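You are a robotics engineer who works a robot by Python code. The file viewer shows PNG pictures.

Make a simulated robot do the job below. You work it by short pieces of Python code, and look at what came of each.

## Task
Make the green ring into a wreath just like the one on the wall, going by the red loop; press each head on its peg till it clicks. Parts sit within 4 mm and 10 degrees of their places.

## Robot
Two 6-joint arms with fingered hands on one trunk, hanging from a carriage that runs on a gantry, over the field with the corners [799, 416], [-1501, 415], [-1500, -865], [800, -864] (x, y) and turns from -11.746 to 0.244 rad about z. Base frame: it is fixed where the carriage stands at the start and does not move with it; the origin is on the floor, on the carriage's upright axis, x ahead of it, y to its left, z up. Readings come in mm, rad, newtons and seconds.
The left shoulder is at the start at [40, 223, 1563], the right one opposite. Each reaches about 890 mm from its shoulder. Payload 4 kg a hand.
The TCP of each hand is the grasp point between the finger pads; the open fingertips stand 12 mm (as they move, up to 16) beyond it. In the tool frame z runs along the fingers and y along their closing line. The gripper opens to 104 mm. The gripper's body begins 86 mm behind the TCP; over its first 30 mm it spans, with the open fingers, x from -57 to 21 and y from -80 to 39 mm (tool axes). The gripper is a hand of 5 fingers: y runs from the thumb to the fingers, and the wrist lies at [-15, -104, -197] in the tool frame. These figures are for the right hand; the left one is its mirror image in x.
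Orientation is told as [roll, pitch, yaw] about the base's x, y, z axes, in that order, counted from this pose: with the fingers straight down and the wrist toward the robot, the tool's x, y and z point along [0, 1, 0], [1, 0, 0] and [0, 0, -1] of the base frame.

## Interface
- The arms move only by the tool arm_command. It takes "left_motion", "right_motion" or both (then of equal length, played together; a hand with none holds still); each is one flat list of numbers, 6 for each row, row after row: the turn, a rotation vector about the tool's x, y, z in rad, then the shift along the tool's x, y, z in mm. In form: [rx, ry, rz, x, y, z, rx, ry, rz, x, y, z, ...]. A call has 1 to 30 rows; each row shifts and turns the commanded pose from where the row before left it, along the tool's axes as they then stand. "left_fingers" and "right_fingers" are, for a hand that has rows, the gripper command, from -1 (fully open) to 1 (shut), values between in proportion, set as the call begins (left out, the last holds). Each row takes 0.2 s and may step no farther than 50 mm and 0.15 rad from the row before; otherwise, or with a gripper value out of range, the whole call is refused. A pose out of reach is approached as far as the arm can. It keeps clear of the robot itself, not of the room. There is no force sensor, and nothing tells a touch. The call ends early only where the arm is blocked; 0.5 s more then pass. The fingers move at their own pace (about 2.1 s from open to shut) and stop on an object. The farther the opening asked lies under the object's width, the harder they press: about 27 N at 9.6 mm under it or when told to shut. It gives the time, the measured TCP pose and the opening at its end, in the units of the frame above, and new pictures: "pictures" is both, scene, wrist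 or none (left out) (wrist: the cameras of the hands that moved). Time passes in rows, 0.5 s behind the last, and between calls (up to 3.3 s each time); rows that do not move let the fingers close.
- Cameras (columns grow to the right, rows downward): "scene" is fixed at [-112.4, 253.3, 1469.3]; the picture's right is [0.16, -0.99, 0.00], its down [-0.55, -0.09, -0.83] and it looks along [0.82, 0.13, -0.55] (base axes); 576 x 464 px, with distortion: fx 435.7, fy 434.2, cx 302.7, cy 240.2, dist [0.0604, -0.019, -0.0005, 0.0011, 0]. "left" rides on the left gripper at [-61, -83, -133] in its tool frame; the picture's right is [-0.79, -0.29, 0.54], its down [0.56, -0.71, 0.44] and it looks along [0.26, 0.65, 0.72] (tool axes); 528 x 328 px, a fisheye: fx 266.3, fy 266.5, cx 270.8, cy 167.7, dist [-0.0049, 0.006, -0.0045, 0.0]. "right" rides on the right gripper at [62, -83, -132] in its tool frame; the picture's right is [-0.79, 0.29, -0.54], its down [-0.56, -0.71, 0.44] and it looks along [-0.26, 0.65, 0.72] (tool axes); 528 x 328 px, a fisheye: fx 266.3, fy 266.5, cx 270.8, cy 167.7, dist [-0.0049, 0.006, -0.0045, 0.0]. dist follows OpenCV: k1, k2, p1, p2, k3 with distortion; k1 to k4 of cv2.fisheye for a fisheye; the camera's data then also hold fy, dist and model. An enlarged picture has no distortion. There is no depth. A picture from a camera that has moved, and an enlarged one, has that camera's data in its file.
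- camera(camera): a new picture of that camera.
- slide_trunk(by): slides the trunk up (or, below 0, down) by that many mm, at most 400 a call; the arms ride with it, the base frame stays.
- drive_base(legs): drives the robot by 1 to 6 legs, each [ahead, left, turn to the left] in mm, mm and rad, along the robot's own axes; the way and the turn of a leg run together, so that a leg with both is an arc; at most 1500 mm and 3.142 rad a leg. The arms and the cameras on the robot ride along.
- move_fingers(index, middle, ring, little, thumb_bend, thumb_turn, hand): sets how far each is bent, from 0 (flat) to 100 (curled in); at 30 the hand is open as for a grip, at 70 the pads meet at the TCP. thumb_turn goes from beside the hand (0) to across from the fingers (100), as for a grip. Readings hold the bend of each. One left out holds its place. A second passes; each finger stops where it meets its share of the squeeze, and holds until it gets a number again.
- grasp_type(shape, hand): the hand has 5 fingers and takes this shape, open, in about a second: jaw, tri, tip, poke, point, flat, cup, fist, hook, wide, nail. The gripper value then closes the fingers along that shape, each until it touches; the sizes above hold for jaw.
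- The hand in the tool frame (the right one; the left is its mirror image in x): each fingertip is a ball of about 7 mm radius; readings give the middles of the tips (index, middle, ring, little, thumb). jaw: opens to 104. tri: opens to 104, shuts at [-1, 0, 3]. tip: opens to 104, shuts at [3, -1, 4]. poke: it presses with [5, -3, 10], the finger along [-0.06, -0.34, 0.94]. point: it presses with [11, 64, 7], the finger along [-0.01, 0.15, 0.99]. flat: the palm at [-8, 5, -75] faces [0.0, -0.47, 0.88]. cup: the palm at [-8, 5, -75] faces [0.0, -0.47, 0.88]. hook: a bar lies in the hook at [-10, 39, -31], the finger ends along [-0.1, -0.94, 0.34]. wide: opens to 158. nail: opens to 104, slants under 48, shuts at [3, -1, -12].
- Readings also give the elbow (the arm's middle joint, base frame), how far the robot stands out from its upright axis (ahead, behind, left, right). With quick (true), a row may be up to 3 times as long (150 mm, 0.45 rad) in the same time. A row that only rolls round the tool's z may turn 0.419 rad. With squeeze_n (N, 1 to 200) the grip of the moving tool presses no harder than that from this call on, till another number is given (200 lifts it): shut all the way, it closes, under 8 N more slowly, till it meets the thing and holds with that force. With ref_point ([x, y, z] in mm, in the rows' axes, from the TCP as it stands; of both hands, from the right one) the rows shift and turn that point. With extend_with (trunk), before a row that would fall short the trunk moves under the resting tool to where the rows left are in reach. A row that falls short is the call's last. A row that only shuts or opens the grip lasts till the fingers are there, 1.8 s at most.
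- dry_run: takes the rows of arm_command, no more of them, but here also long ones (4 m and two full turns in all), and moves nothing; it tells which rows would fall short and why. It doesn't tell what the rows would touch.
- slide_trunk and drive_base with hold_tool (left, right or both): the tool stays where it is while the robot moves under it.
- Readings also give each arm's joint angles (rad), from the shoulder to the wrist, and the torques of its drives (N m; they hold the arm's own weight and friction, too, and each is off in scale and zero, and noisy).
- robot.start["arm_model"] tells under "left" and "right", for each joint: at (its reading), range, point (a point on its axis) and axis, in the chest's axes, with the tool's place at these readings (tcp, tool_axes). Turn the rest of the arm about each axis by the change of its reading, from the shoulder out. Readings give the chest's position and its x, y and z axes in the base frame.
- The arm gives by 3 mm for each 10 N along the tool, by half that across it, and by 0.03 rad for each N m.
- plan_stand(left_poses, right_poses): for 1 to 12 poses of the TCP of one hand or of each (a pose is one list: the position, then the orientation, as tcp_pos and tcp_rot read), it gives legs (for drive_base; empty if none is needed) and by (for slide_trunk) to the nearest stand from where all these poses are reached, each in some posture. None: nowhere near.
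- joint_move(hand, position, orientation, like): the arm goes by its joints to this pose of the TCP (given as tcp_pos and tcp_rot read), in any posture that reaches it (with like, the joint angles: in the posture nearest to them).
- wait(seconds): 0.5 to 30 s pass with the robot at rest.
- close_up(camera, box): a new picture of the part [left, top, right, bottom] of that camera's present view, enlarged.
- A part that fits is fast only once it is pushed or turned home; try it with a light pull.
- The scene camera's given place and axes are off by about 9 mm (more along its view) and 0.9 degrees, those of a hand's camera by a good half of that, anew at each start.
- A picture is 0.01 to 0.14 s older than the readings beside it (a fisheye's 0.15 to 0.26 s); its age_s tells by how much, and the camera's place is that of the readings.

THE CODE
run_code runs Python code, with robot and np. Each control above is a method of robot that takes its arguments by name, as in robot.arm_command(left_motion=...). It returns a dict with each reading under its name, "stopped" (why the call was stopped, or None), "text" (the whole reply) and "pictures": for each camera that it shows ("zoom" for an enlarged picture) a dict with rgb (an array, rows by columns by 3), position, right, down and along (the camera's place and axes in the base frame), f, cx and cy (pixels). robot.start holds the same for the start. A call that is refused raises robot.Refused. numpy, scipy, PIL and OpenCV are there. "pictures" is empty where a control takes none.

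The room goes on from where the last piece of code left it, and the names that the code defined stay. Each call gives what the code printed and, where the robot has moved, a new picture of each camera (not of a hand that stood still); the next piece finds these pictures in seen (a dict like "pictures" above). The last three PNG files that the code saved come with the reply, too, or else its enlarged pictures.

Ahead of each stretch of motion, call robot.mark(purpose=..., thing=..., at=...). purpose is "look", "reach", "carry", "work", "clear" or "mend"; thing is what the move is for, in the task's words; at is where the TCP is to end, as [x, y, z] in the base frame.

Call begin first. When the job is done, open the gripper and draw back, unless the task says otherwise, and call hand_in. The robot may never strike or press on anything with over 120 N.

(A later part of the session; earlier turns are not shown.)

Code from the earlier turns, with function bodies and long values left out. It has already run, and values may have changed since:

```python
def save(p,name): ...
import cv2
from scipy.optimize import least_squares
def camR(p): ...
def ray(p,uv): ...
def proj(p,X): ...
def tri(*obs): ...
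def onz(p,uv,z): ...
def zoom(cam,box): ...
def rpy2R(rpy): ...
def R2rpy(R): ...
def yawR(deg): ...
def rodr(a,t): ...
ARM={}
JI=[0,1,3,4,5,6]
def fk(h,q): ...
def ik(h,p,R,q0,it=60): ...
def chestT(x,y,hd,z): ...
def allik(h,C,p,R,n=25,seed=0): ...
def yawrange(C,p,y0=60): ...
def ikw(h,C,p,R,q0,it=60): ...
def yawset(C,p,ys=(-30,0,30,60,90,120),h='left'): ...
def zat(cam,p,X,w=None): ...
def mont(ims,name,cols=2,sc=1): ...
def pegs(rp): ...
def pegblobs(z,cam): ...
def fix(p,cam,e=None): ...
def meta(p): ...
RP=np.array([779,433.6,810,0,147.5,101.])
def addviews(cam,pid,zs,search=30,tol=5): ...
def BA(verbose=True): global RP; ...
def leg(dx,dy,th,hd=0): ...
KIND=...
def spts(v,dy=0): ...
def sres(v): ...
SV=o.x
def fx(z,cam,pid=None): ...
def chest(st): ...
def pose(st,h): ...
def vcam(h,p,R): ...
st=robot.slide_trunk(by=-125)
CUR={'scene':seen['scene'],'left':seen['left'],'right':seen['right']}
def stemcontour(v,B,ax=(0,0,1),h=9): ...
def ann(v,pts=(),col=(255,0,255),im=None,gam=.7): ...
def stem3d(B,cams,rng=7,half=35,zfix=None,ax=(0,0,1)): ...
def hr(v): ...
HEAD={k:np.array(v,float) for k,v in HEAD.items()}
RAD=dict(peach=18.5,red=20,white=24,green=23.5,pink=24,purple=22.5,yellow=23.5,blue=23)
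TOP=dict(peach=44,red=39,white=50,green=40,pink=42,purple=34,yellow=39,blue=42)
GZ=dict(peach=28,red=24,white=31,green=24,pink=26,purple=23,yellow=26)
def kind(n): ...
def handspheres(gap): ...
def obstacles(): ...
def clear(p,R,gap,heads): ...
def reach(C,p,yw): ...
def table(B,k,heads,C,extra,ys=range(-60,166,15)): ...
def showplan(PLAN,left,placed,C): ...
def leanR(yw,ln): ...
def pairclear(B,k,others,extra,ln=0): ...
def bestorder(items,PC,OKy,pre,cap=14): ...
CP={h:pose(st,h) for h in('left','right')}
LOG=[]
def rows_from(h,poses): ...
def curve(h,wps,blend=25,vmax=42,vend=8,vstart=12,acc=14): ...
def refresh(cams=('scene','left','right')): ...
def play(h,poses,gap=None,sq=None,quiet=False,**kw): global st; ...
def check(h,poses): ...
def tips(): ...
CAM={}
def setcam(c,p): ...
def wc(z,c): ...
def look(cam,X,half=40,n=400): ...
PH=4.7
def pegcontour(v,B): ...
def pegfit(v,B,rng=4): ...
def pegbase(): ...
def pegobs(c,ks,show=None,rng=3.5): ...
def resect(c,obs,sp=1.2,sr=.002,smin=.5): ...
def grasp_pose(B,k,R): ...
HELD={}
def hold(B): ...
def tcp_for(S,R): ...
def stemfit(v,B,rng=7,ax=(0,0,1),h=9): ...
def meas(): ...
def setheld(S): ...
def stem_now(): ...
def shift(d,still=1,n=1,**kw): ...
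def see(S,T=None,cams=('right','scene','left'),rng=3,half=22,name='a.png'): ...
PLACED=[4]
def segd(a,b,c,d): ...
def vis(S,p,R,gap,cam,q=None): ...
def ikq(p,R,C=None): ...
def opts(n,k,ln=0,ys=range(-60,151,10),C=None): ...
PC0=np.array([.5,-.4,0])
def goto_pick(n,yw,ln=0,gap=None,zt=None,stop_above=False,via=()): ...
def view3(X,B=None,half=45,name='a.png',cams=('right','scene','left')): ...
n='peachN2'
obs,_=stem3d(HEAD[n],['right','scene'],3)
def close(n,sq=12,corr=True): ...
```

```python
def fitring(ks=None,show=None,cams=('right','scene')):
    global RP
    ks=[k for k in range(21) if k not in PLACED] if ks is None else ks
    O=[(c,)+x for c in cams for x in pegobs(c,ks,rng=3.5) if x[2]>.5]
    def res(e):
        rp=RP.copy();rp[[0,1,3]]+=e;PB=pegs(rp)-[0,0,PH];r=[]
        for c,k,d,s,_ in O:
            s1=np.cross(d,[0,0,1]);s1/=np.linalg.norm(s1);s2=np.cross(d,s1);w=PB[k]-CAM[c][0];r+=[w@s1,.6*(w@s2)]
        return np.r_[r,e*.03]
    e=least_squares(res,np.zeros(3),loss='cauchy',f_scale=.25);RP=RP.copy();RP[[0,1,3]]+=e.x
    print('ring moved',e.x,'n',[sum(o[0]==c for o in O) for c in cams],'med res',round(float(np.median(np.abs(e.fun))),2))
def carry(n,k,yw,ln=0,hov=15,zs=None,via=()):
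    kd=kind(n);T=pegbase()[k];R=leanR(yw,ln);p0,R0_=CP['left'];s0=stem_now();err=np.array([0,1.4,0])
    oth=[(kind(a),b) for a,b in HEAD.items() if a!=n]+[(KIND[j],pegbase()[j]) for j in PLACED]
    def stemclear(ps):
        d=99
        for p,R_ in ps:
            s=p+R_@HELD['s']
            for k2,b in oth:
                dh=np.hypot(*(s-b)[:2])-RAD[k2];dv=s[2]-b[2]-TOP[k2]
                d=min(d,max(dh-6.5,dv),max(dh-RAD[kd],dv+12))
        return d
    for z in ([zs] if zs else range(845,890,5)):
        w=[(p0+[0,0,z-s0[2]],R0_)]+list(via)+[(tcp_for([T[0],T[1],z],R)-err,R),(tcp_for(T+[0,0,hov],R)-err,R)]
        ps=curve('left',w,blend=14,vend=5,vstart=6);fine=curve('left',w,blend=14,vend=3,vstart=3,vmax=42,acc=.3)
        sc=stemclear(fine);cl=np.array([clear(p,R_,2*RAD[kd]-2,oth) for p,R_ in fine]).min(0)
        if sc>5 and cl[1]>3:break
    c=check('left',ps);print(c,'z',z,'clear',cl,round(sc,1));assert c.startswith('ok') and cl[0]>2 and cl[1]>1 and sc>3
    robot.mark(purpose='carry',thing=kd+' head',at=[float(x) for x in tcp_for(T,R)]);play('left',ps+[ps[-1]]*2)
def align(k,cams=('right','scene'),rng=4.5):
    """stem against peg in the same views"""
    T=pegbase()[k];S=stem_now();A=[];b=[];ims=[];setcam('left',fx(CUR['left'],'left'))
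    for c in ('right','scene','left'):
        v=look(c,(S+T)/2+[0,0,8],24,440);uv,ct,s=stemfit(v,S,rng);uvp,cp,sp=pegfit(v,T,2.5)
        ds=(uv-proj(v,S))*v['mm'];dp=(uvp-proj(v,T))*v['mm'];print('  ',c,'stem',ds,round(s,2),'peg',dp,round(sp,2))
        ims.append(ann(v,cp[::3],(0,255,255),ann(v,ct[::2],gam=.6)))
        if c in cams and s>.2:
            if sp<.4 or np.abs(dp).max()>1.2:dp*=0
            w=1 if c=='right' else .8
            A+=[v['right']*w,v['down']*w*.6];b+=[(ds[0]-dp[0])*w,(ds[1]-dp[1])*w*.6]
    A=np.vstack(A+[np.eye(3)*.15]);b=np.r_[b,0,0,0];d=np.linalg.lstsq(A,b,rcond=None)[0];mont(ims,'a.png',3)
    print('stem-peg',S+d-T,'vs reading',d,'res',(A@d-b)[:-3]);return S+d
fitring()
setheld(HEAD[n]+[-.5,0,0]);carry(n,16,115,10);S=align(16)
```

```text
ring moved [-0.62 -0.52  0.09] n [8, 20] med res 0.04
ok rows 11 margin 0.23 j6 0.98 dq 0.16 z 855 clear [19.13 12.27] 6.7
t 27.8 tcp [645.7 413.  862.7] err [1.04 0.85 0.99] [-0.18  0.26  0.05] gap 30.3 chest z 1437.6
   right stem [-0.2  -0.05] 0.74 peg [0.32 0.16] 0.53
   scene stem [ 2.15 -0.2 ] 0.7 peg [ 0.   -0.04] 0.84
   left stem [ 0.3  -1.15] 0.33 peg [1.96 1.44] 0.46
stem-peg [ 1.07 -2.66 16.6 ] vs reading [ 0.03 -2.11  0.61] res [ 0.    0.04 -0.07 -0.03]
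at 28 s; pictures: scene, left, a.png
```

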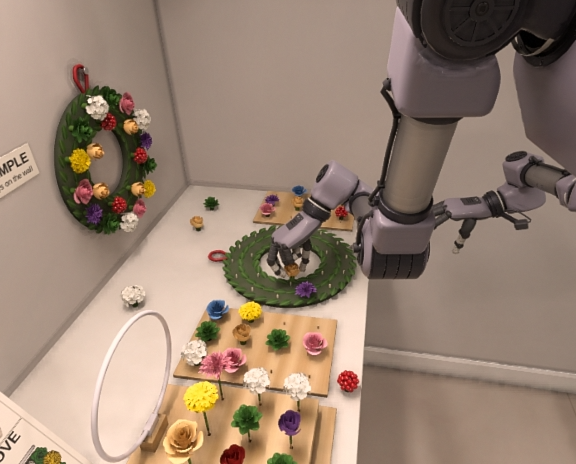

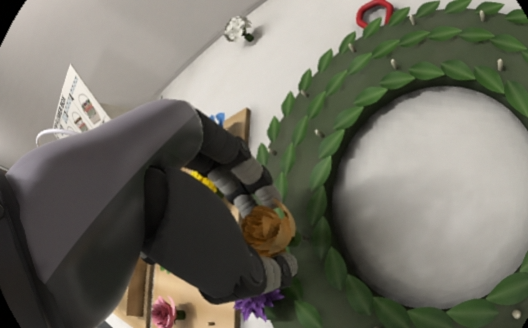

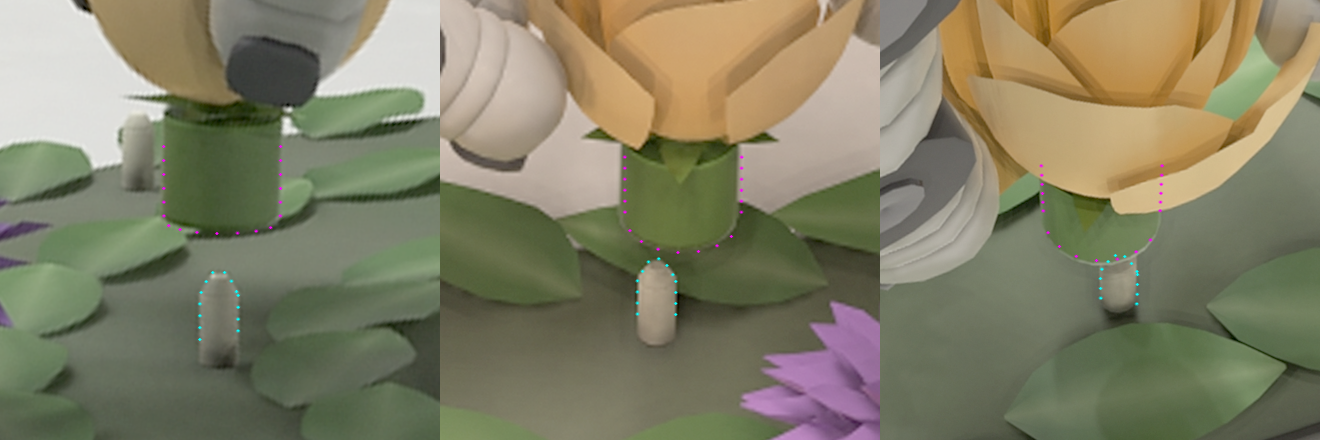

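```python
SR=6.45
def over(k,S,h=12):
    setheld(S);d=pegbase()[k]+[0,0,h]-S;shift(d,still=2);return align(k,rng=2.5)
S=over(16,S+[0,.25,0])
```

```text
t 28.5 tcp [644.2 415.  858.3] err [0.61 0.45 1.19] [-0.14  0.16 -0.01] gap 30.3 chest z 1437.6
   right stem [-0.3   0.15] 0.72 peg [0.44 0.08] 0.49
   scene stem [-0.1   0.35] 0.67 peg [0.   2.36] 0.57
   left stem [2.05 0.1 ] 0.32 peg [1.52 2.8 ] 0.4
stem-peg [-1.14 -0.47 12.17] vs reading [-0.71 -0.06 -0.03] res [ 0.04 -0.04  0.01  0.06]
at 29 s; pictures: scene, left, a.png
```

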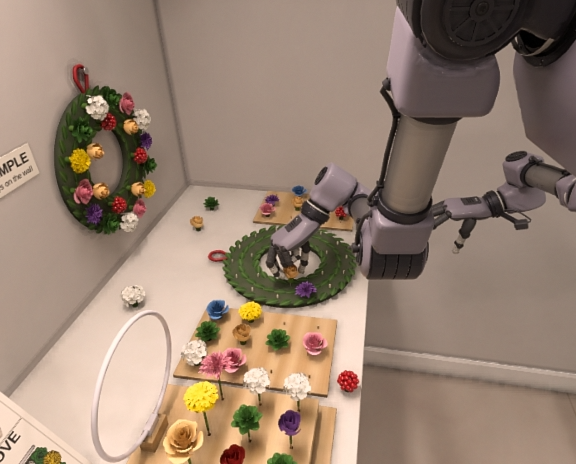

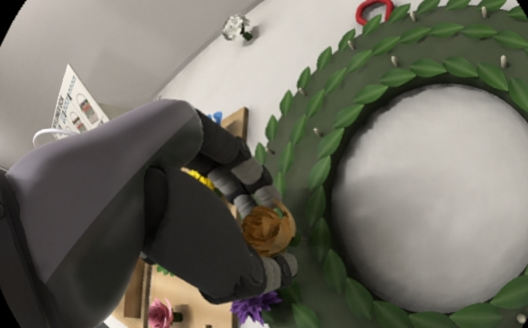

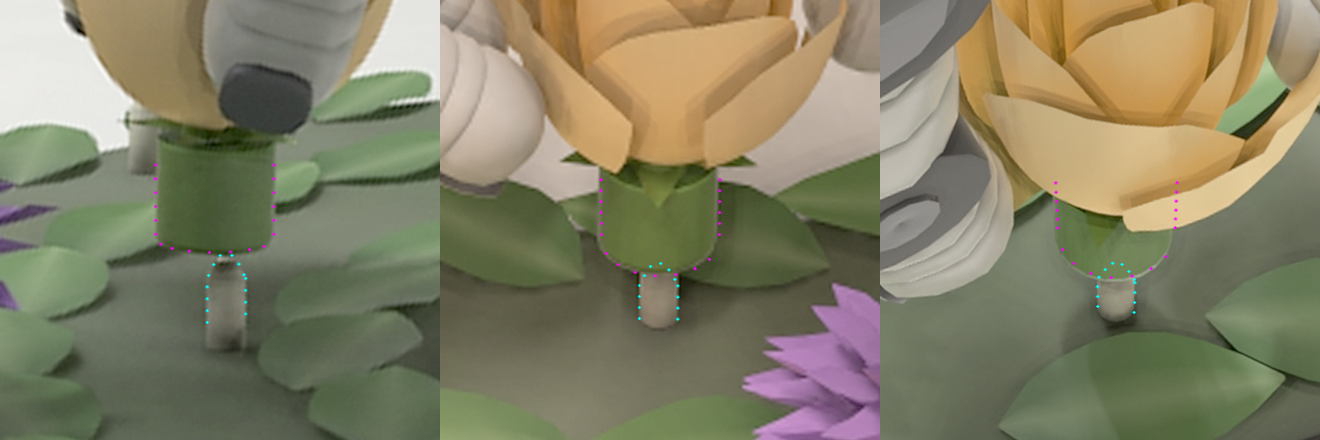

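```python
def flow(v0,v1,box,m=45):
    x0,y0,x1,y1=box;g=lambda v:cv2.GaussianBlur(v['rgb'].astype(np.float32),(0,0),1.5)
    a,b=g(v0),g(v1);hp=lambda I:I-cv2.GaussianBlur(I,(0,0),10)
    r=cv2.matchTemplate(hp(b)[y0-m:y1+m,x0-m:x1+m],hp(a)[y0:y1,x0:x1],cv2.TM_CCOEFF_NORMED);_,s,_,l=cv2.minMaxLoc(r)
    return (np.array(l)-m)*v0['mm'],round(s,2)
def engage(k,S):
    T=pegbase()[k];setheld(S);p,R=CP['left'];d=T-S;h=-d[2];e0=meas()[0]-p
    robot.mark(purpose='work',thing=KIND[k]+' head onto its peg',at=[float(x) for x in p+d])
    zs=[min(h-.5,11.5),9.5,7,4.5] if np.hypot(*d[:2])<1.5 else [min(h-.5,12.5),11,9,6.5,4.5]
    play('left',[(p+[d[0],d[1],z-h],R) for z in zs]);e=meas()[0]-CP['left'][0]-e0
    print('engage: give',e,'stem',stem_now()-T);return e[2]<1.3
def press(k,deep=3,pull=2):
    T=pegbase()[k];p,R=CP['left'];h=stem_now()[2]-T[2];q0=np.array(st['left_joint torques'])
    play('left',[(p+[0,0,z-h],R) for z in(2,-.5,-deep,-deep)]);print('pressed: stem',stem_now()-T,'dtq',(np.array(st['left_joint torques'])-q0)[[0,1,3]])
    v0=look('right',T+[0,0,3],28,560)
    play('left',[(p+[0,0,z-h],R) for z in(0,pull,pull,pull)]);print('pulled: stem',stem_now()-T)
    v1=look('right',T+[0,0,3],28,560)
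    print('stem moved',flow(v0,v1,(205,150,355,270)),'ring moved',flow(v0,v1,(50,350,510,510)))
    mont([ann(v,stemcontour(v,T)[0][::3],gam=.6)[60:] for v in(v0,v1)],'b.png',2,.8);HELD['down']=p+[0,0,-h-.3]
if engage(16,S+[0,.2,0]):press(16)
else:see(stem_now(),pegbase()[16])
```

```text
t 29.7 tcp [644.5 415.  849.4] err [-0.23  0.18 -0.05] [-0.14  0.16  0.11] gap 30.3 chest z 1437.6
engage: give [-0.84 -0.27 -1.23] stem [-0.84 -0.27  3.27]
t 30.6 tcp [645.  416.3 845. ] err [0.27 1.48 1.82] [-0.14  0.16  0.11] gap 30.3 chest z 1437.7
pressed: stem [-0.34  1.03 -1.13] dtq [-1.29  0.13 -1.1 ]
t 31.5 tcp [644.1 416.1 847.9] err [-0.63  1.28 -0.28] [-0.29  0.08 -0.01] gap 30.2 chest z 1437.6
pulled: stem [-1.24  0.83  1.77]
stem moved (array([ 0.1, -1. ]), 0.83) ring moved (array([ 0.2, -1.4]), 0.98)
at 32 s; pictures: scene, left, b.png
```

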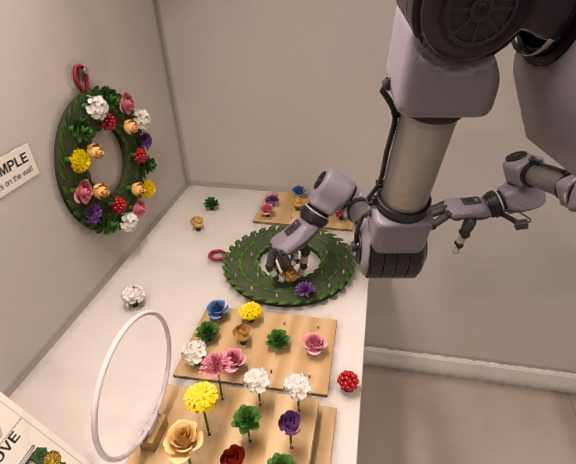

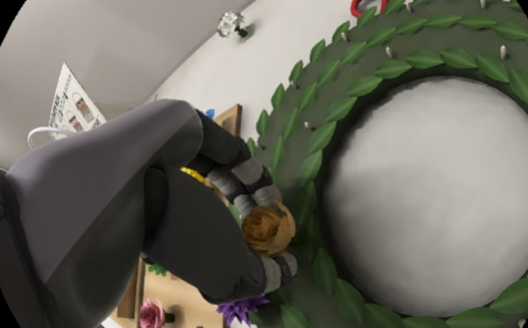

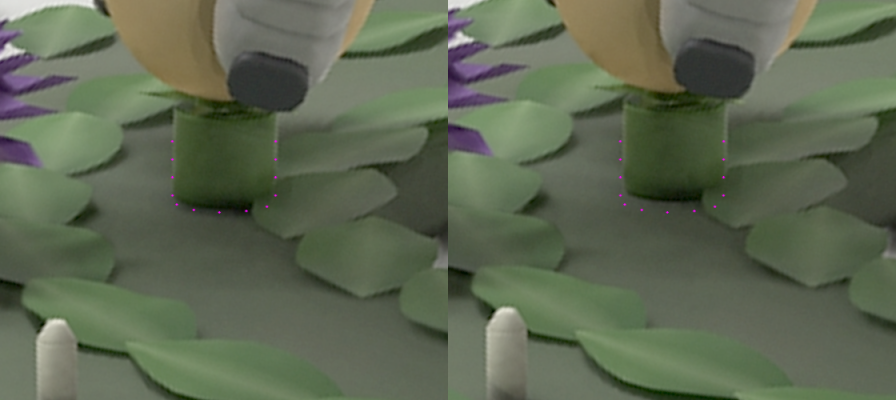

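```python
def enh(v):
    a=v['rgb'].astype(np.float32);lo,hi=np.percentile(a,1),np.percentile(a,85);return (255*np.clip((a-lo)/(hi-lo),0,1)**.8).astype(np.uint8)
PB=pegbase();ims=[]
for c,X in(('right',PB[16]+[0,0,5]),('right',PB[4]+[0,0,6]),('scene',PB[16]+[0,0,5]),('scene',spts(SV,27)[2]),('scene',spts(SV,27)[18]),('scene',spts(SV,27)[3])):
    ims.append(enh(look(c,X,13,400)))
mont(ims,'a.png',3)
```

```text
at 32 s; pictures: a.png
```

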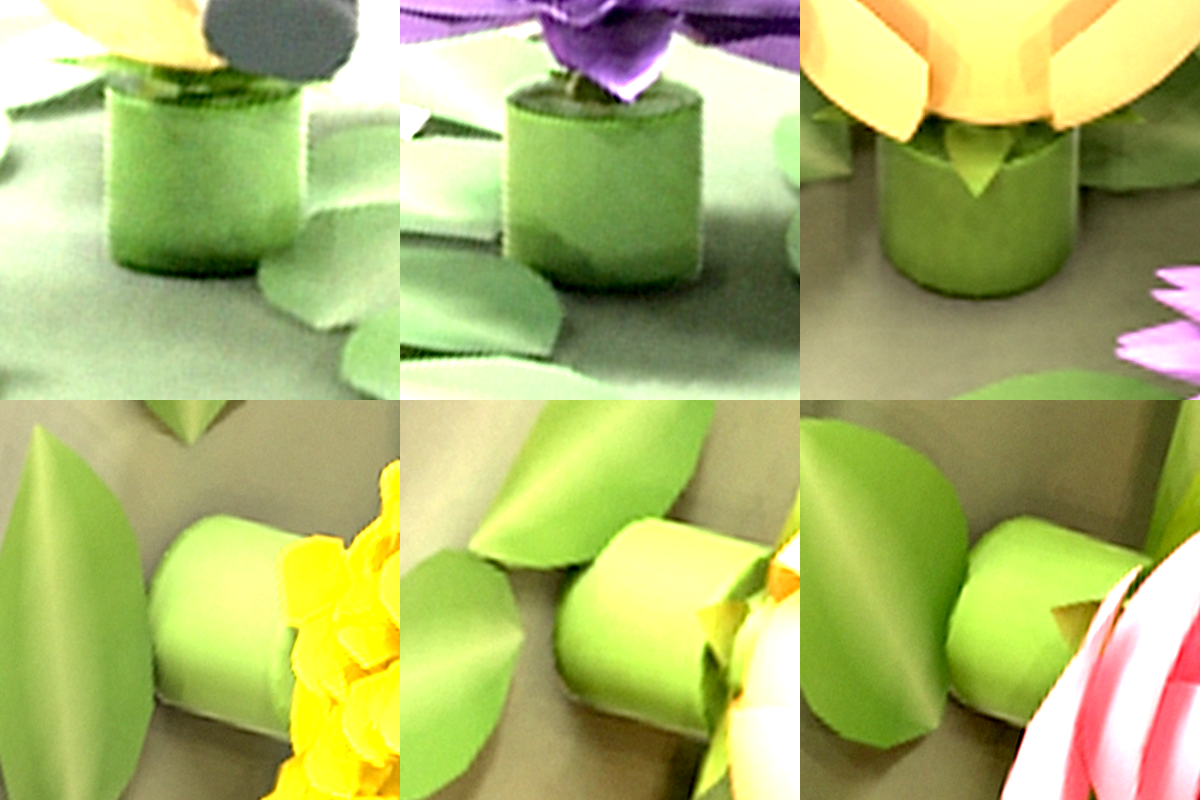

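```python
def release(n,k,gap=None,up=52):
    kd=kind(n);R=CP['left'][1];p=HELD['down'];gap=gap or st['left_finger_gap']+13
    robot.mark(purpose='clear',thing=kd+' head',at=[float(x) for x in p+[0,0,up]])
    p0=CP['left'][0];CP0=CP['left'];CP['left']=(p,R);ps=curve('left',[(p+[0,0,up],R)],vstart=5,vend=18);CP['left']=CP0
    play('left',[(p,R),(p,R),(p,R)]+ps,gap=gap,quiet=True);PLACED.append(k);del HEAD[n]
release(n,16,gap=46)
n='pinkN1';opts(n,3);obs,ims=stem3d(HEAD[n],['right','scene'],3);print(HEAD[n]);mont(ims,'a.png')
```

```text
yaw    -60 -50 -40 -30 -20 -10   0  10  20  30  40  50  60  70  80  90 100 110 120 130 140 150 
pick    10  16  22  28  26  26  25  24  23  19  13   7   3   1   1   3   1   1   3   7  13  19x
tall    41  36  32  34  41  52  48  47  48  53  58  61  66  71  69  70  67  63  61  62  66  71 
place   -5  -8  -8  -8  -8  -8  -8  -6   0   5  12  18  14   8   3   0  -1  -1   1  -2  -7x -8x
scene    0  -1  -4 -11 -23 -38 -56 -63 -40 -20  -1   9  13  17  19  14  13  12  10   8   8   5 
   right off [0.75 0.75] score 0.82
   scene off [1.4 1.3] score 0.05
[460.4 332.6 806.3]
at 33 s; pictures: scene, left, a.png
```

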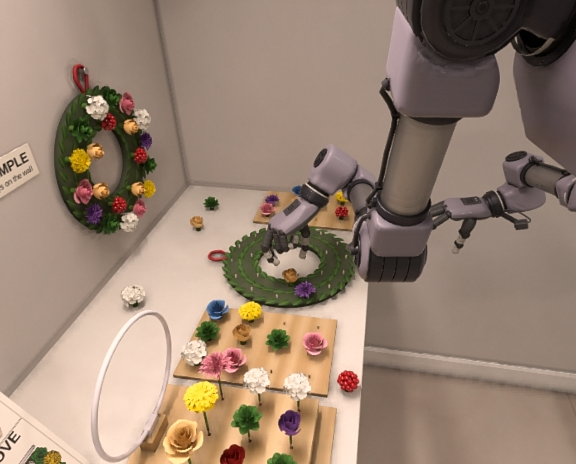

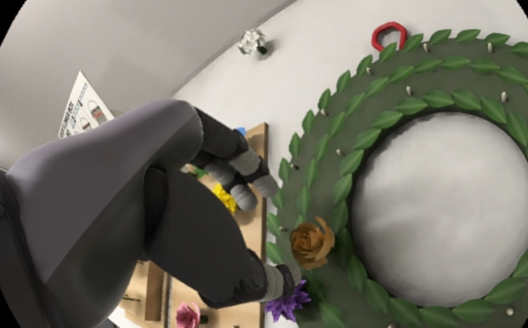

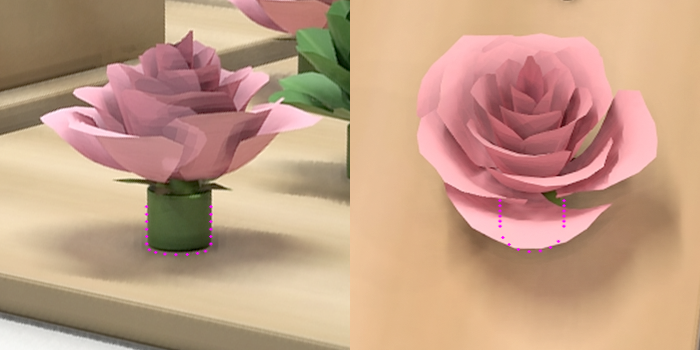

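```python
OFF=np.array([0,1.4,.1]);HEAD[n]=np.array([461.1,332.8,806.3]);goto_pick(n,35,0,gap=62);close(n);view3(HEAD[n]+[0,0,25],HEAD[n])
```

```text
ok rows 14 margin 0.22 j6 0.54 dq 0.13 clear [57.73 18.01] own 6.4
t 36.3 tcp [462.2 330.7 836. ] err [ 0.49 -0.52 -0.2 ] [0.06 0.11 0.01] gap 60.2 chest z 1437.6
t 37.5 tcp [461.  331.6 835.7] err [-0.37 -0.96 -0.71] [0.06 0.11 0.01] gap 44.5 chest z 1437.6
[[-8.1, 29.1, 4.7], [10.1, 29.3, 4.0], [0.3, -29.7, 2.9]]
at 38 s; pictures: scene, left, a.png
```

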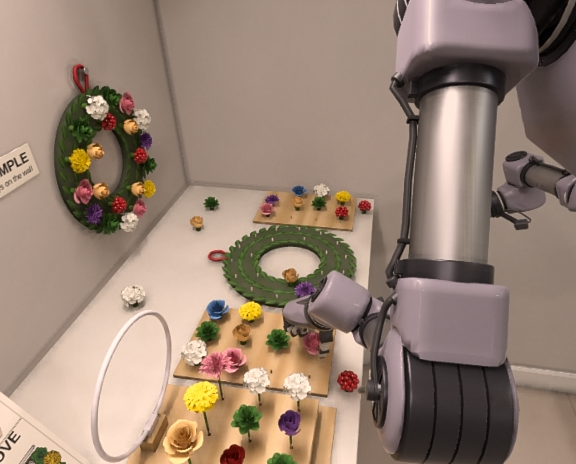

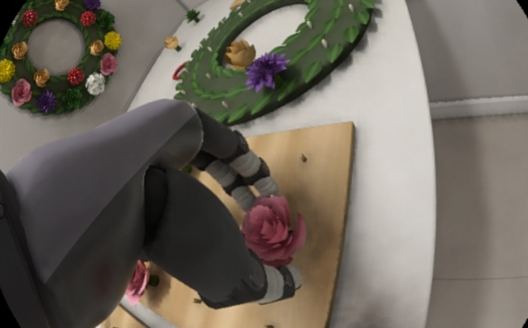

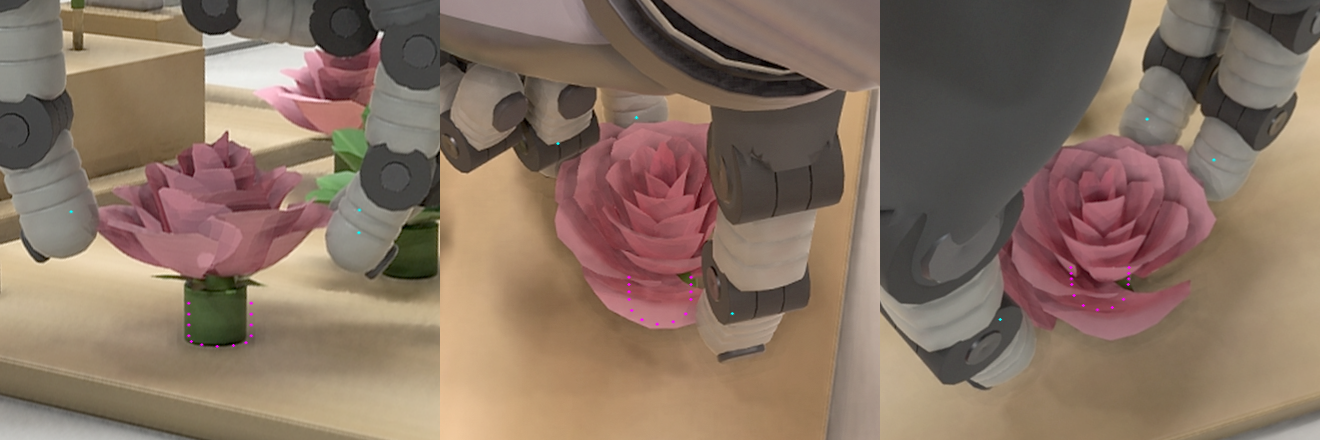

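```python
fitring();setheld(HEAD[n]+[-.7,-.4,0]);carry(n,3,52,0,hov=21);S=align(3)
```

```text
ring moved [-0.37  0.77 -0.28] n [8, 18] med res 0.03
ok rows 8 margin 0.30 j6 0.57 dq 0.11 z 845 clear [59.45 17.45] 9.0
t 39.7 tcp [596.1 433.2 863.5] err [-0.22 -0.59 -0.91] [-0.15 -0.1   0.2 ] gap 41.0 chest z 1437.6
   right stem [ 0.6 -0.5] 0.54 peg [ 0.6  -0.36] 0.25
   scene stem [ 1.3 -0.3] 0.29 peg [ 0.04 -0.04] 0.77
   left stem [ 1.7 -1.2] 0.11 peg [-2.72  2.68] 0.18
stem-peg [ 0.67 -2.98 20.57] vs reading [ 0.89 -0.99  0.48] res [-0.09  0.17 -0.07 -0.24]
at 40 s; pictures: scene, left, a.png
```

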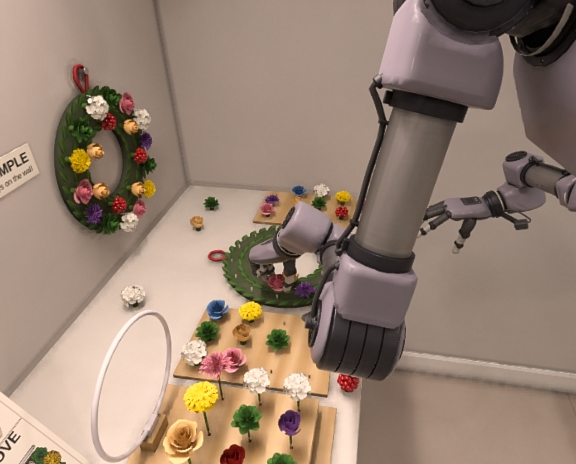

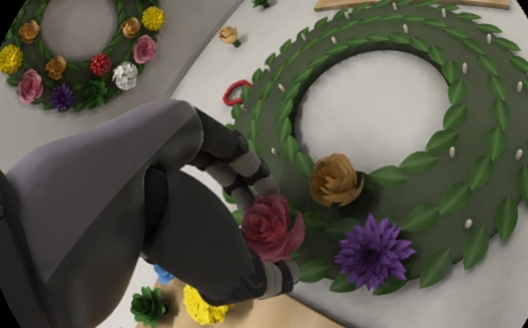

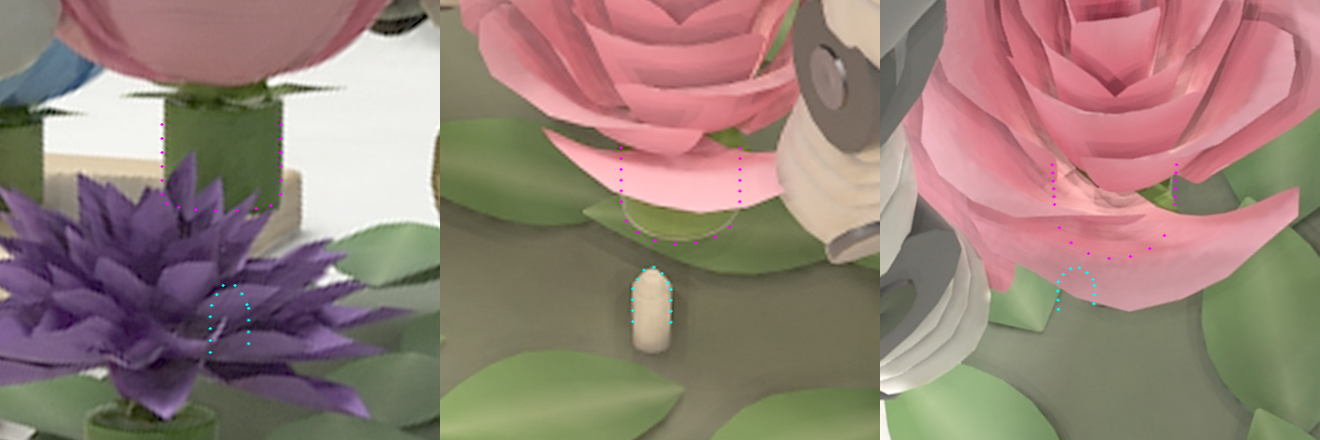

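```python
DP={'right':np.array([.35,.1]),'scene':np.zeros(2)}
def fitring(ks=None,cams=('right','scene')):
    global RP
    ks=[k for k in range(21) if k not in PLACED] if ks is None else ks
    O=[(c,)+x for c in cams for x in pegobs(c,ks,rng=3.5) if x[2]>.5]
    def res(e):
        rp=RP.copy();rp[[0,1,3]]+=e;PB=pegs(rp)-[0,0,PH];r=[]
        for c,k,d,s,_ in O:
            s1=np.cross(d,[0,0,1]);s1/=np.linalg.norm(s1);s2=np.cross(d,s1);w=PB[k]-CAM[c][0];r+=[w@s1,.6*(w@s2)]
        return np.r_[r,e*.03]
    e=least_squares(res,np.zeros(3),loss='cauchy',f_scale=.25);RP=RP.copy();RP[[0,1,3]]+=e.x
    r=e.fun[:-3].reshape(-1,2)
    for c in cams:
        m=np.array([o[0]==c for o in O])
        if m.sum()>=3:DP[c]=-np.median(r[m],axis=0)*[1,1/.6]
    print('ring moved',e.x,'n',[sum(o[0]==c for o in O) for c in cams],'med res',round(float(np.median(np.abs(e.fun))),2),DP)
def align(k,cams=('right','scene'),rng=4.5):
    T=pegbase()[k];S=stem_now();A=[];b=[];ims=[];setcam('left',fx(CUR['left'],'left'))
    for c in ('right','scene','left'):
        v=look(c,(S+T)/2+[0,0,8],24,440);uv,ct,s=stemfit(v,S,rng);uvp,cp,sp=pegfit(v,T,2.)
        ds=(uv-proj(v,S))*v['mm'];dp=(uvp-proj(v,T))*v['mm']
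        if c!='left':print('  ',c,'stem',ds,round(s,2),'peg',dp,round(sp,2))
        ims.append(ann(v,cp[::3],(0,255,255),ann(v,ct[::2],gam=.6)))
        if c in cams and s>.2:
            if sp<.45 or abs(dp[0])>1.2:dp=DP[c].copy()
            if abs(dp[1])>.8:dp[1]=DP[c][1]
            w=1 if c=='right' else .8
            A+=[v['right']*w,v['down']*w*.5];b+=[(ds[0]-dp[0])*w,(ds[1]-dp[1])*w*.5]
    A=np.vstack(A+[np.eye(3)*.2]);b=np.r_[b,0,0,0];d=np.linalg.lstsq(A,b,rcond=None)[0];mont(ims,'a.png',3,.85)
    print('stem-peg',S+d-T,'vs reading',d,'res',(A@d-b)[:-3]);return S+d
S=over(3,S+[-.3,0,0],12.5)
```

```text
t 40.4 tcp [595.8 436.9 856.4] err [-0.15  0.13  0.06] [-0.06 -0.17  0.2 ] gap 41.0 chest z 1437.6
   right stem [ 0.1 -0.3] 0.37 peg [0.46 0.02] 0.24
   scene stem [0.2  0.75] 0.26 peg [-0.02  2.02] 0.62
stem-peg [-0.17  0.48 13.57] vs reading [-0.24 -0.24  0.1 ] res [-0.06  0.17 -0.04 -0.25]
at 40 s; pictures: scene, left, a.png
```

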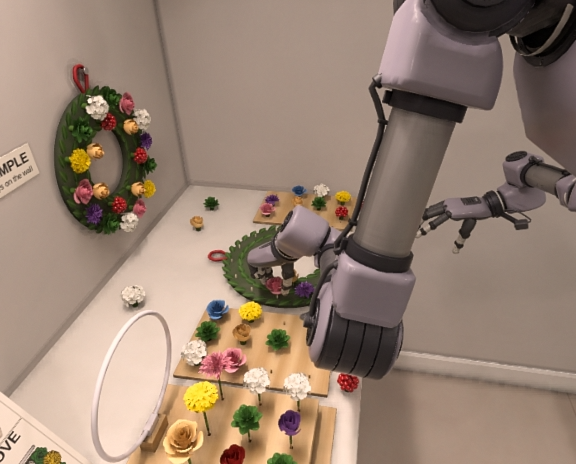

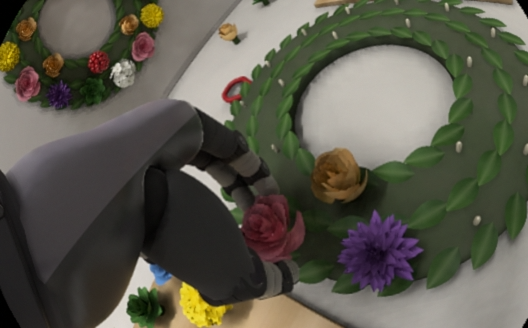

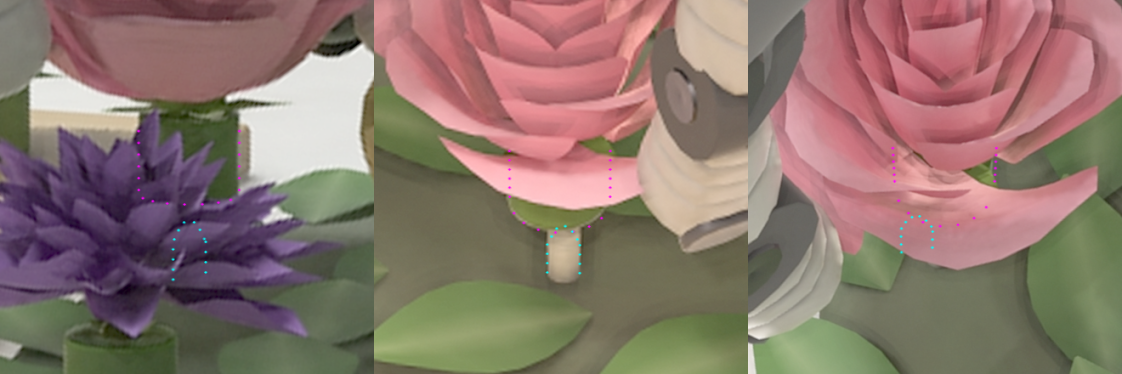

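```python
def press(k,deep=3.8,pull=2.3):
    T=pegbase()[k];p,R=CP['left'];h=stem_now()[2]-T[2];q0=np.array(st['left_joint torques'])
    play('left',[(p+[0,0,z-h],R) for z in(2,-1,-deep,-deep)]);print('pressed: stem',stem_now()-T,'dtq',(np.array(st['left_joint torques'])-q0)[[0,1,3]])
    v0=look('right',T+[0,0,3],28,560);s0=look('scene',T+[0,0,3],28,560)
    play('left',[(p+[0,0,z-h],R) for z in(0,pull,pull,pull)]);print('pulled: stem',stem_now()-T)
    v1=look('right',T+[0,0,3],28,560);s1=look('scene',T+[0,0,3],28,560)
    print('stem moved',flow(v0,v1,(205,150,355,270)),'ring moved',flow(v0,v1,(50,350,510,510)),'scene ring',flow(s0,s1,(50,400,510,510)))
    mont([ann(v,stemcontour(v,T)[0][::3],gam=.6)[60:] for v in(v0,v1,s1)],'b.png',3,.66);HELD['down']=p+[0,0,-h-.3]
if engage(3,S+[0,0,-.4]):press(3)
else:see(stem_now(),pegbase()[3])
```

```text
t 41.5 tcp [595.5 437.9 847.9] err [-0.62  1.61  0.23] [-0.15 -0.1   0.2 ] gap 41.3 chest z 1437.6
engage: give [-0.47  1.48  0.17] stem [-0.47  1.48  4.67]
t 42.4 tcp [595.8 437.8 842. ] err [-0.32  1.51  2.8 ] [-0.1  -0.22  0.31] gap 41.1 chest z 1437.9
pressed: stem [-0.17  1.38 -1.23] dtq [-1.31 -1.18 -4.36]
t 43.3 tcp [595.5 437.4 843.2] err [-0.62  1.11 -2.1 ] [-0.05 -0.25  0.08] gap 40.6 chest z 1437.5
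pulled: stem [-0.47  0.98 -0.03]
stem moved (array([-0.1, -0.1]), 0.97) ring moved (array([-0.1, -0.1]), 0.98) scene ring (array([0.1, 0. ]), 0.98)
at 43 s; pictures: scene, left, b.png
```

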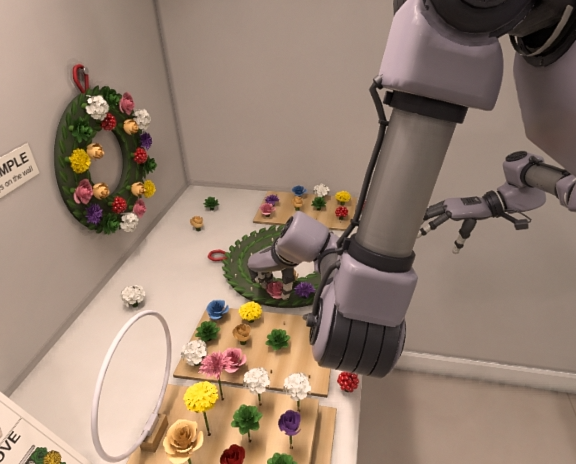

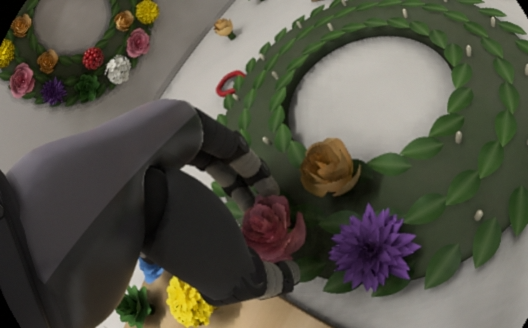

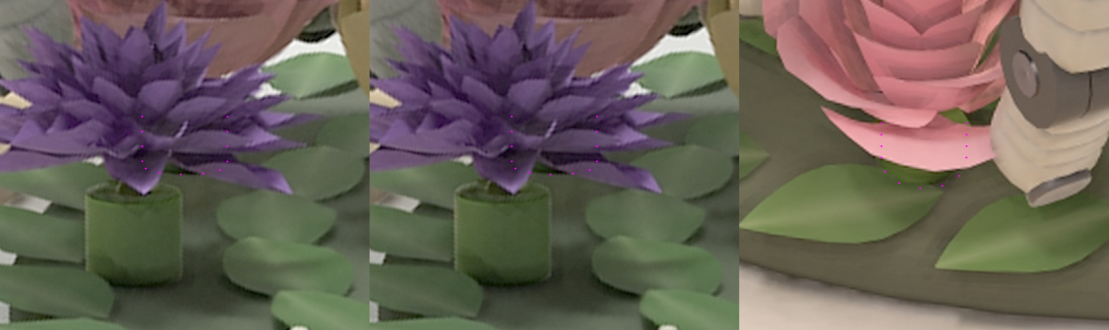

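```python
def pullmore(k,d=2):
    T=pegbase()[k];v0=look('right',T+[0,0,3],28,560);s0=look('scene',T+[0,0,3],28,560)
    shift([0,0,d],still=2);print('pulled: stem',stem_now()-T)
    v1=look('right',T+[0,0,3],28,560);s1=look('scene',T+[0,0,3],28,560)
    print('ring moved',flow(v0,v1,(50,350,510,510)),'scene ring',flow(s0,s1,(50,400,510,510)))
    mont([ann(v,stemcontour(v,T)[0][::3],gam=.6)[60:] for v in(v0,v1,s1)],'b.png',3,.66)
pullmore(3)
for l in LOG[-5:]:print(l[2]-l[1][0],l[6])
```

```text
t 44.0 tcp [596.3 436.6 847.4] err [0.18 0.31 0.1 ] [-0.05 -0.25  0.08] gap 40.6 chest z 1437.6
pulled: stem [0.33 0.18 4.17]
ring moved (array([ 0.2, -2.6]), 0.84) scene ring (array([ 0.2, -2. ]), 0.9)
[-0.15  0.13  0.06] [2.18, 3.63, -0.54, 10.17, -1.07, 0.34, 0.03]
[-0.62  1.61  0.23] [2.81, 4.56, -0.57, 9.81, -1.01, 0.42, 0.04]
[-0.32  1.51  2.8 ] [1.5, 3.38, -0.57, 5.45, -0.31, 0.04, -0.09]
[-0.62  1.11 -2.1 ] [3.36, 4.55, -0.57, 10.51, -1.11, 0.53, 0.04]
[0.18 0.31 0.1 ] [3.47, 4.57, -0.53, 10.32, -1.11, 0.34, 0.04]
at 44 s; pictures: scene, b.png
```

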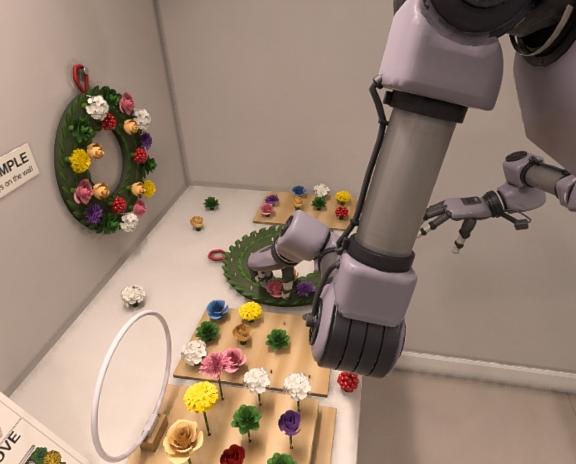

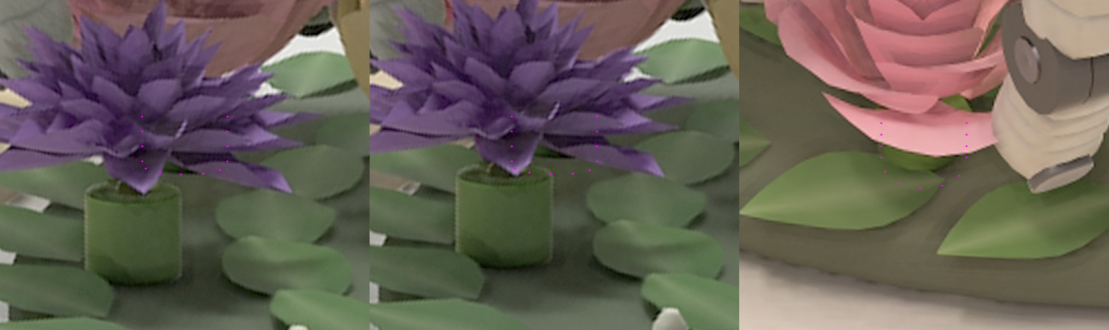

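```python
release(n,3,gap=55)
OB=np.vstack([obstacles(),np.c_[spts(SV,-5),np.full(21,30)]])
press.__defaults__=(3.3,3.3)
n='whiteL';opts(n,0);obs,ims=stem3d(HEAD[n],['right','scene'],3);print(HEAD[n],tri(*obs));mont(ims,'a.png')
```

```text
yaw    -60 -50 -40 -30 -20 -10   0  10  20  30  40  50  60  70  80  90 100 110 120 130 140 150 
pick    99x 99x 99x 99x 99x 99x 99x 99x 99x 99  99  99  99  99  99  99  99  99  99x 99x 99x 99x
tall    17  32  41  45  45  47  49  52  57  62  64  63  64  64  65  67  69  72  66  51  34  17 
place   99x 99x 99  99  99  99  99  99  99  99  99  99  99  99  99  99  99  99  99  99  99  99x
scene   28  25  22  18  14   2  -9 -14 -13  -6   4   8  13  17  21  24  25  24  22  20  15  10 
   right off [0.65 0.1 ] score 0.68
   scene off [0.15 0.3 ] score 0.58
[537.94 748.86 797.61] (array([538.38, 748.97, 797.27]), [0.3, 0.3])
at 46 s; pictures: scene, left, a.png
```

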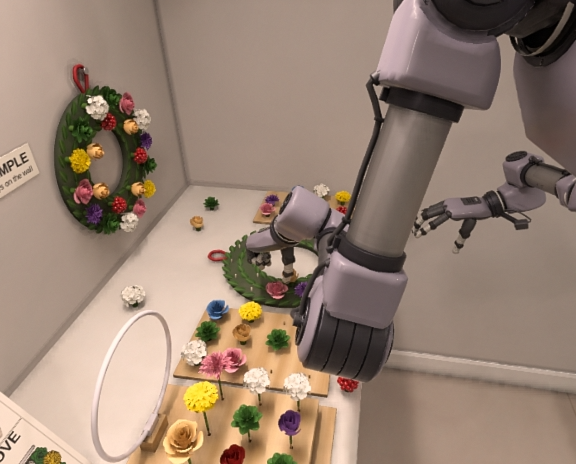

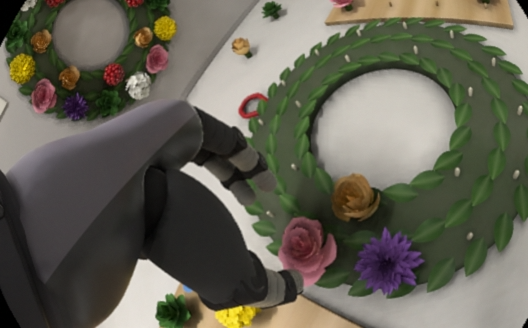

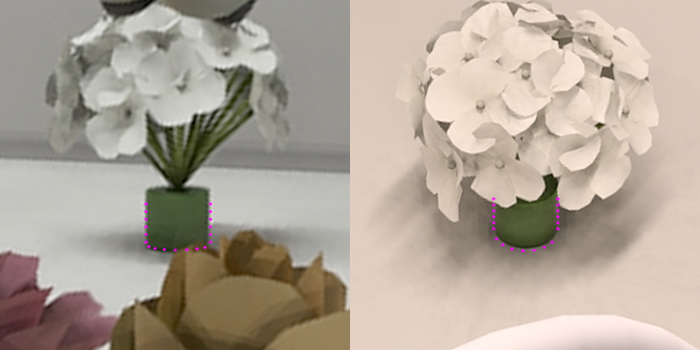

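```python
def check(h,poses):
    C=chest(st);q=np.array(st[h+'_joint angles']);rg=ARM[h]['rng'];mm=9;j6=9;dq=0;ac=999
    for p,R in poses:
        q2,ok=ikw(h,C,p,R,q,30)
        if not ok:return 'FAIL at %s'%p
        dq=max(dq,np.abs(q2-q).max());q=q2;mm=min(mm,np.minimum(q-rg[:,0],rg[:,1]-q)[JI].min());j6=min(j6,abs(q[5]))
        P=fk(h,q)[2]@C[1].T+C[0];X=P[3]+np.linspace(0,1,12)[:,None]*(P[5]-P[3]);r=np.r_[[75]*4,[52]*8]
        ac=min(ac,(np.linalg.norm(X[:,None]-OB[:,:3],axis=2)-OB[:,3]-r[:,None]).min(),(1128-X[:,0]-r).min())
    return ('ok' if ac>15 else 'NEAR')+' rows %d margin %.2f j6 %.2f dq %.2f arm %d'%(len(poses),mm,j6,dq,ac)
OFF=np.array([-.1,.7,0]);GZ['white']=33;HEAD[n]=np.array([538.4,749,797.3]);goto_pick(n,70,0,gap=62);view3(HEAD[n]+[0,0,25],HEAD[n])
```

```text
ok rows 11 margin 0.65 j6 0.53 dq 0.18 arm 75 clear [37.3  32.88] own 6.2
t 48.3 tcp [537.4 751.1 833.2] err [-1.71  2.6  -1.1 ] [ 0.09 -0.09 -0.21] gap 61.5 chest z 1437.6
at 48 s; pictures: scene, left, a.png
```

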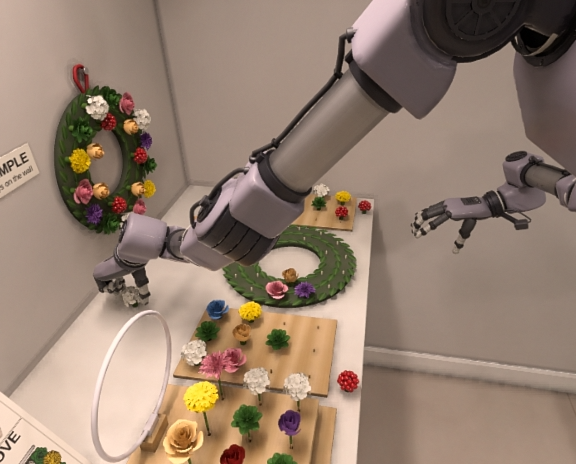

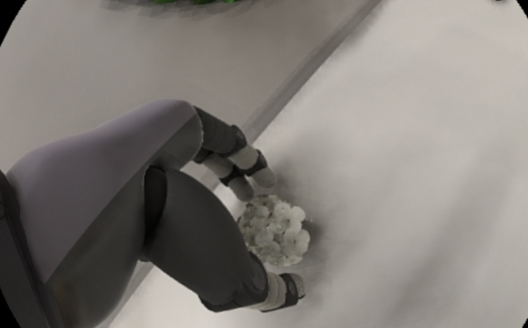

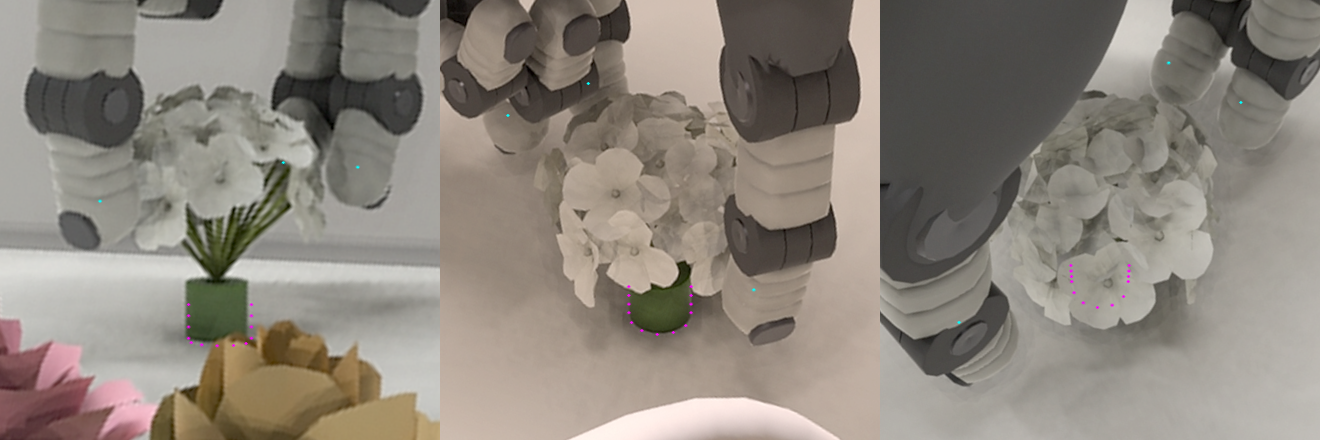

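```python
close(n);view3(HEAD[n]+[0,0,25],HEAD[n])
```

```text
t 49.4 tcp [539.  748.2 833.5] err [-1.23  1.02 -1.57] [ 0.09 -0.09 -0.21] gap 44.5 chest z 1437.6
[[-7.8, 27.9, 3.8], [10.5, 27.8, 4.0], [-0.1, -32.9, 3.4]]
at 49 s; pictures: scene, left, a.png
```

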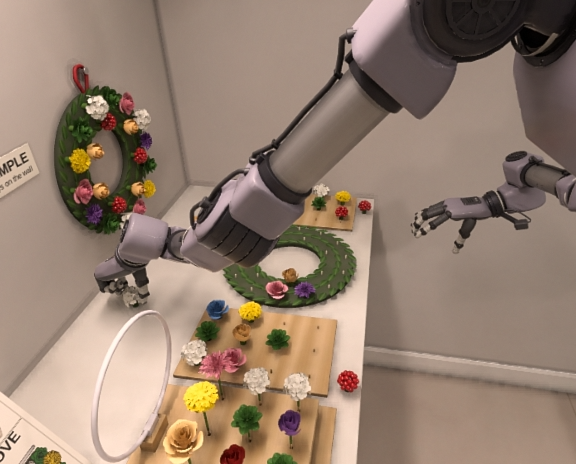

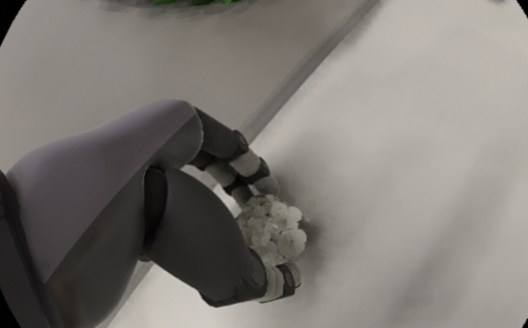

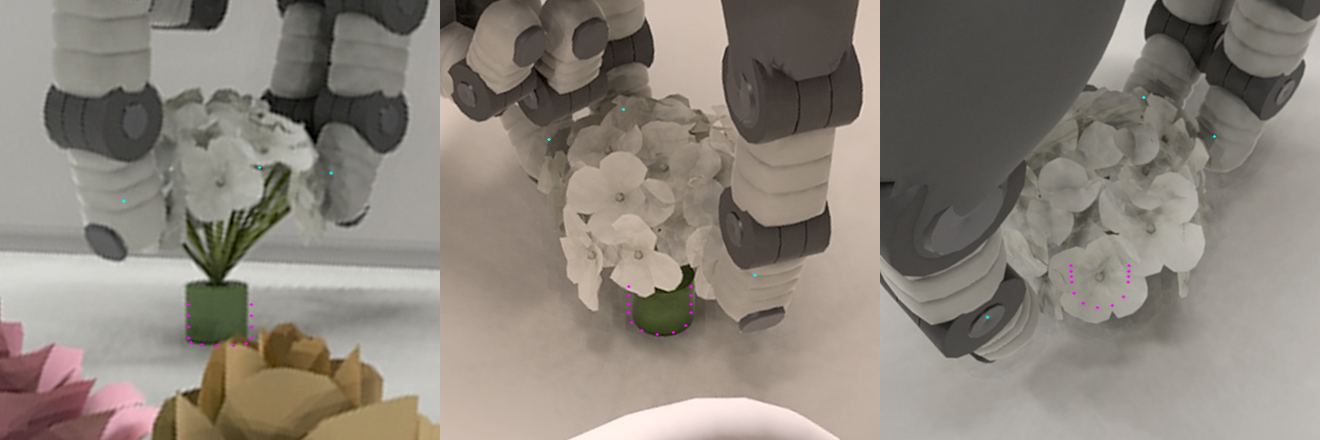

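```python
fitring();setheld(HEAD[n]+[0,-.3,0]);carry(n,0,70,0,hov=15);S=align(0)
```

```text
ring moved [ 0.32  0.29 -0.14] n [8, 12] med res 0.05 {'right': array([0.02, 0.1 ]), 'scene': array([0.01, 0.11])}
ok rows 10 margin 0.75 j6 0.58 dq 0.14 arm 77 z 845 clear [39.5 99. ] 99
t 51.9 tcp [707.7 575.1 864.8] err [-0.67  1.95 -0.41] [ 0.13  0.01 -0.21] gap 41.0 chest z 1437.6
   right stem [ 0.65 -0.7 ] 0.84 peg [0.02 2.3 ] 0.38
   scene stem [ 0.85 -0.3 ] 0.75 peg [-0.06  0.14] 0.73
stem-peg [-0.01 -0.12 15.25] vs reading [ 0.65 -0.66  0.66] res [-0.04  0.14 -0.04 -0.13]
at 52 s; pictures: scene, left, a.png
```

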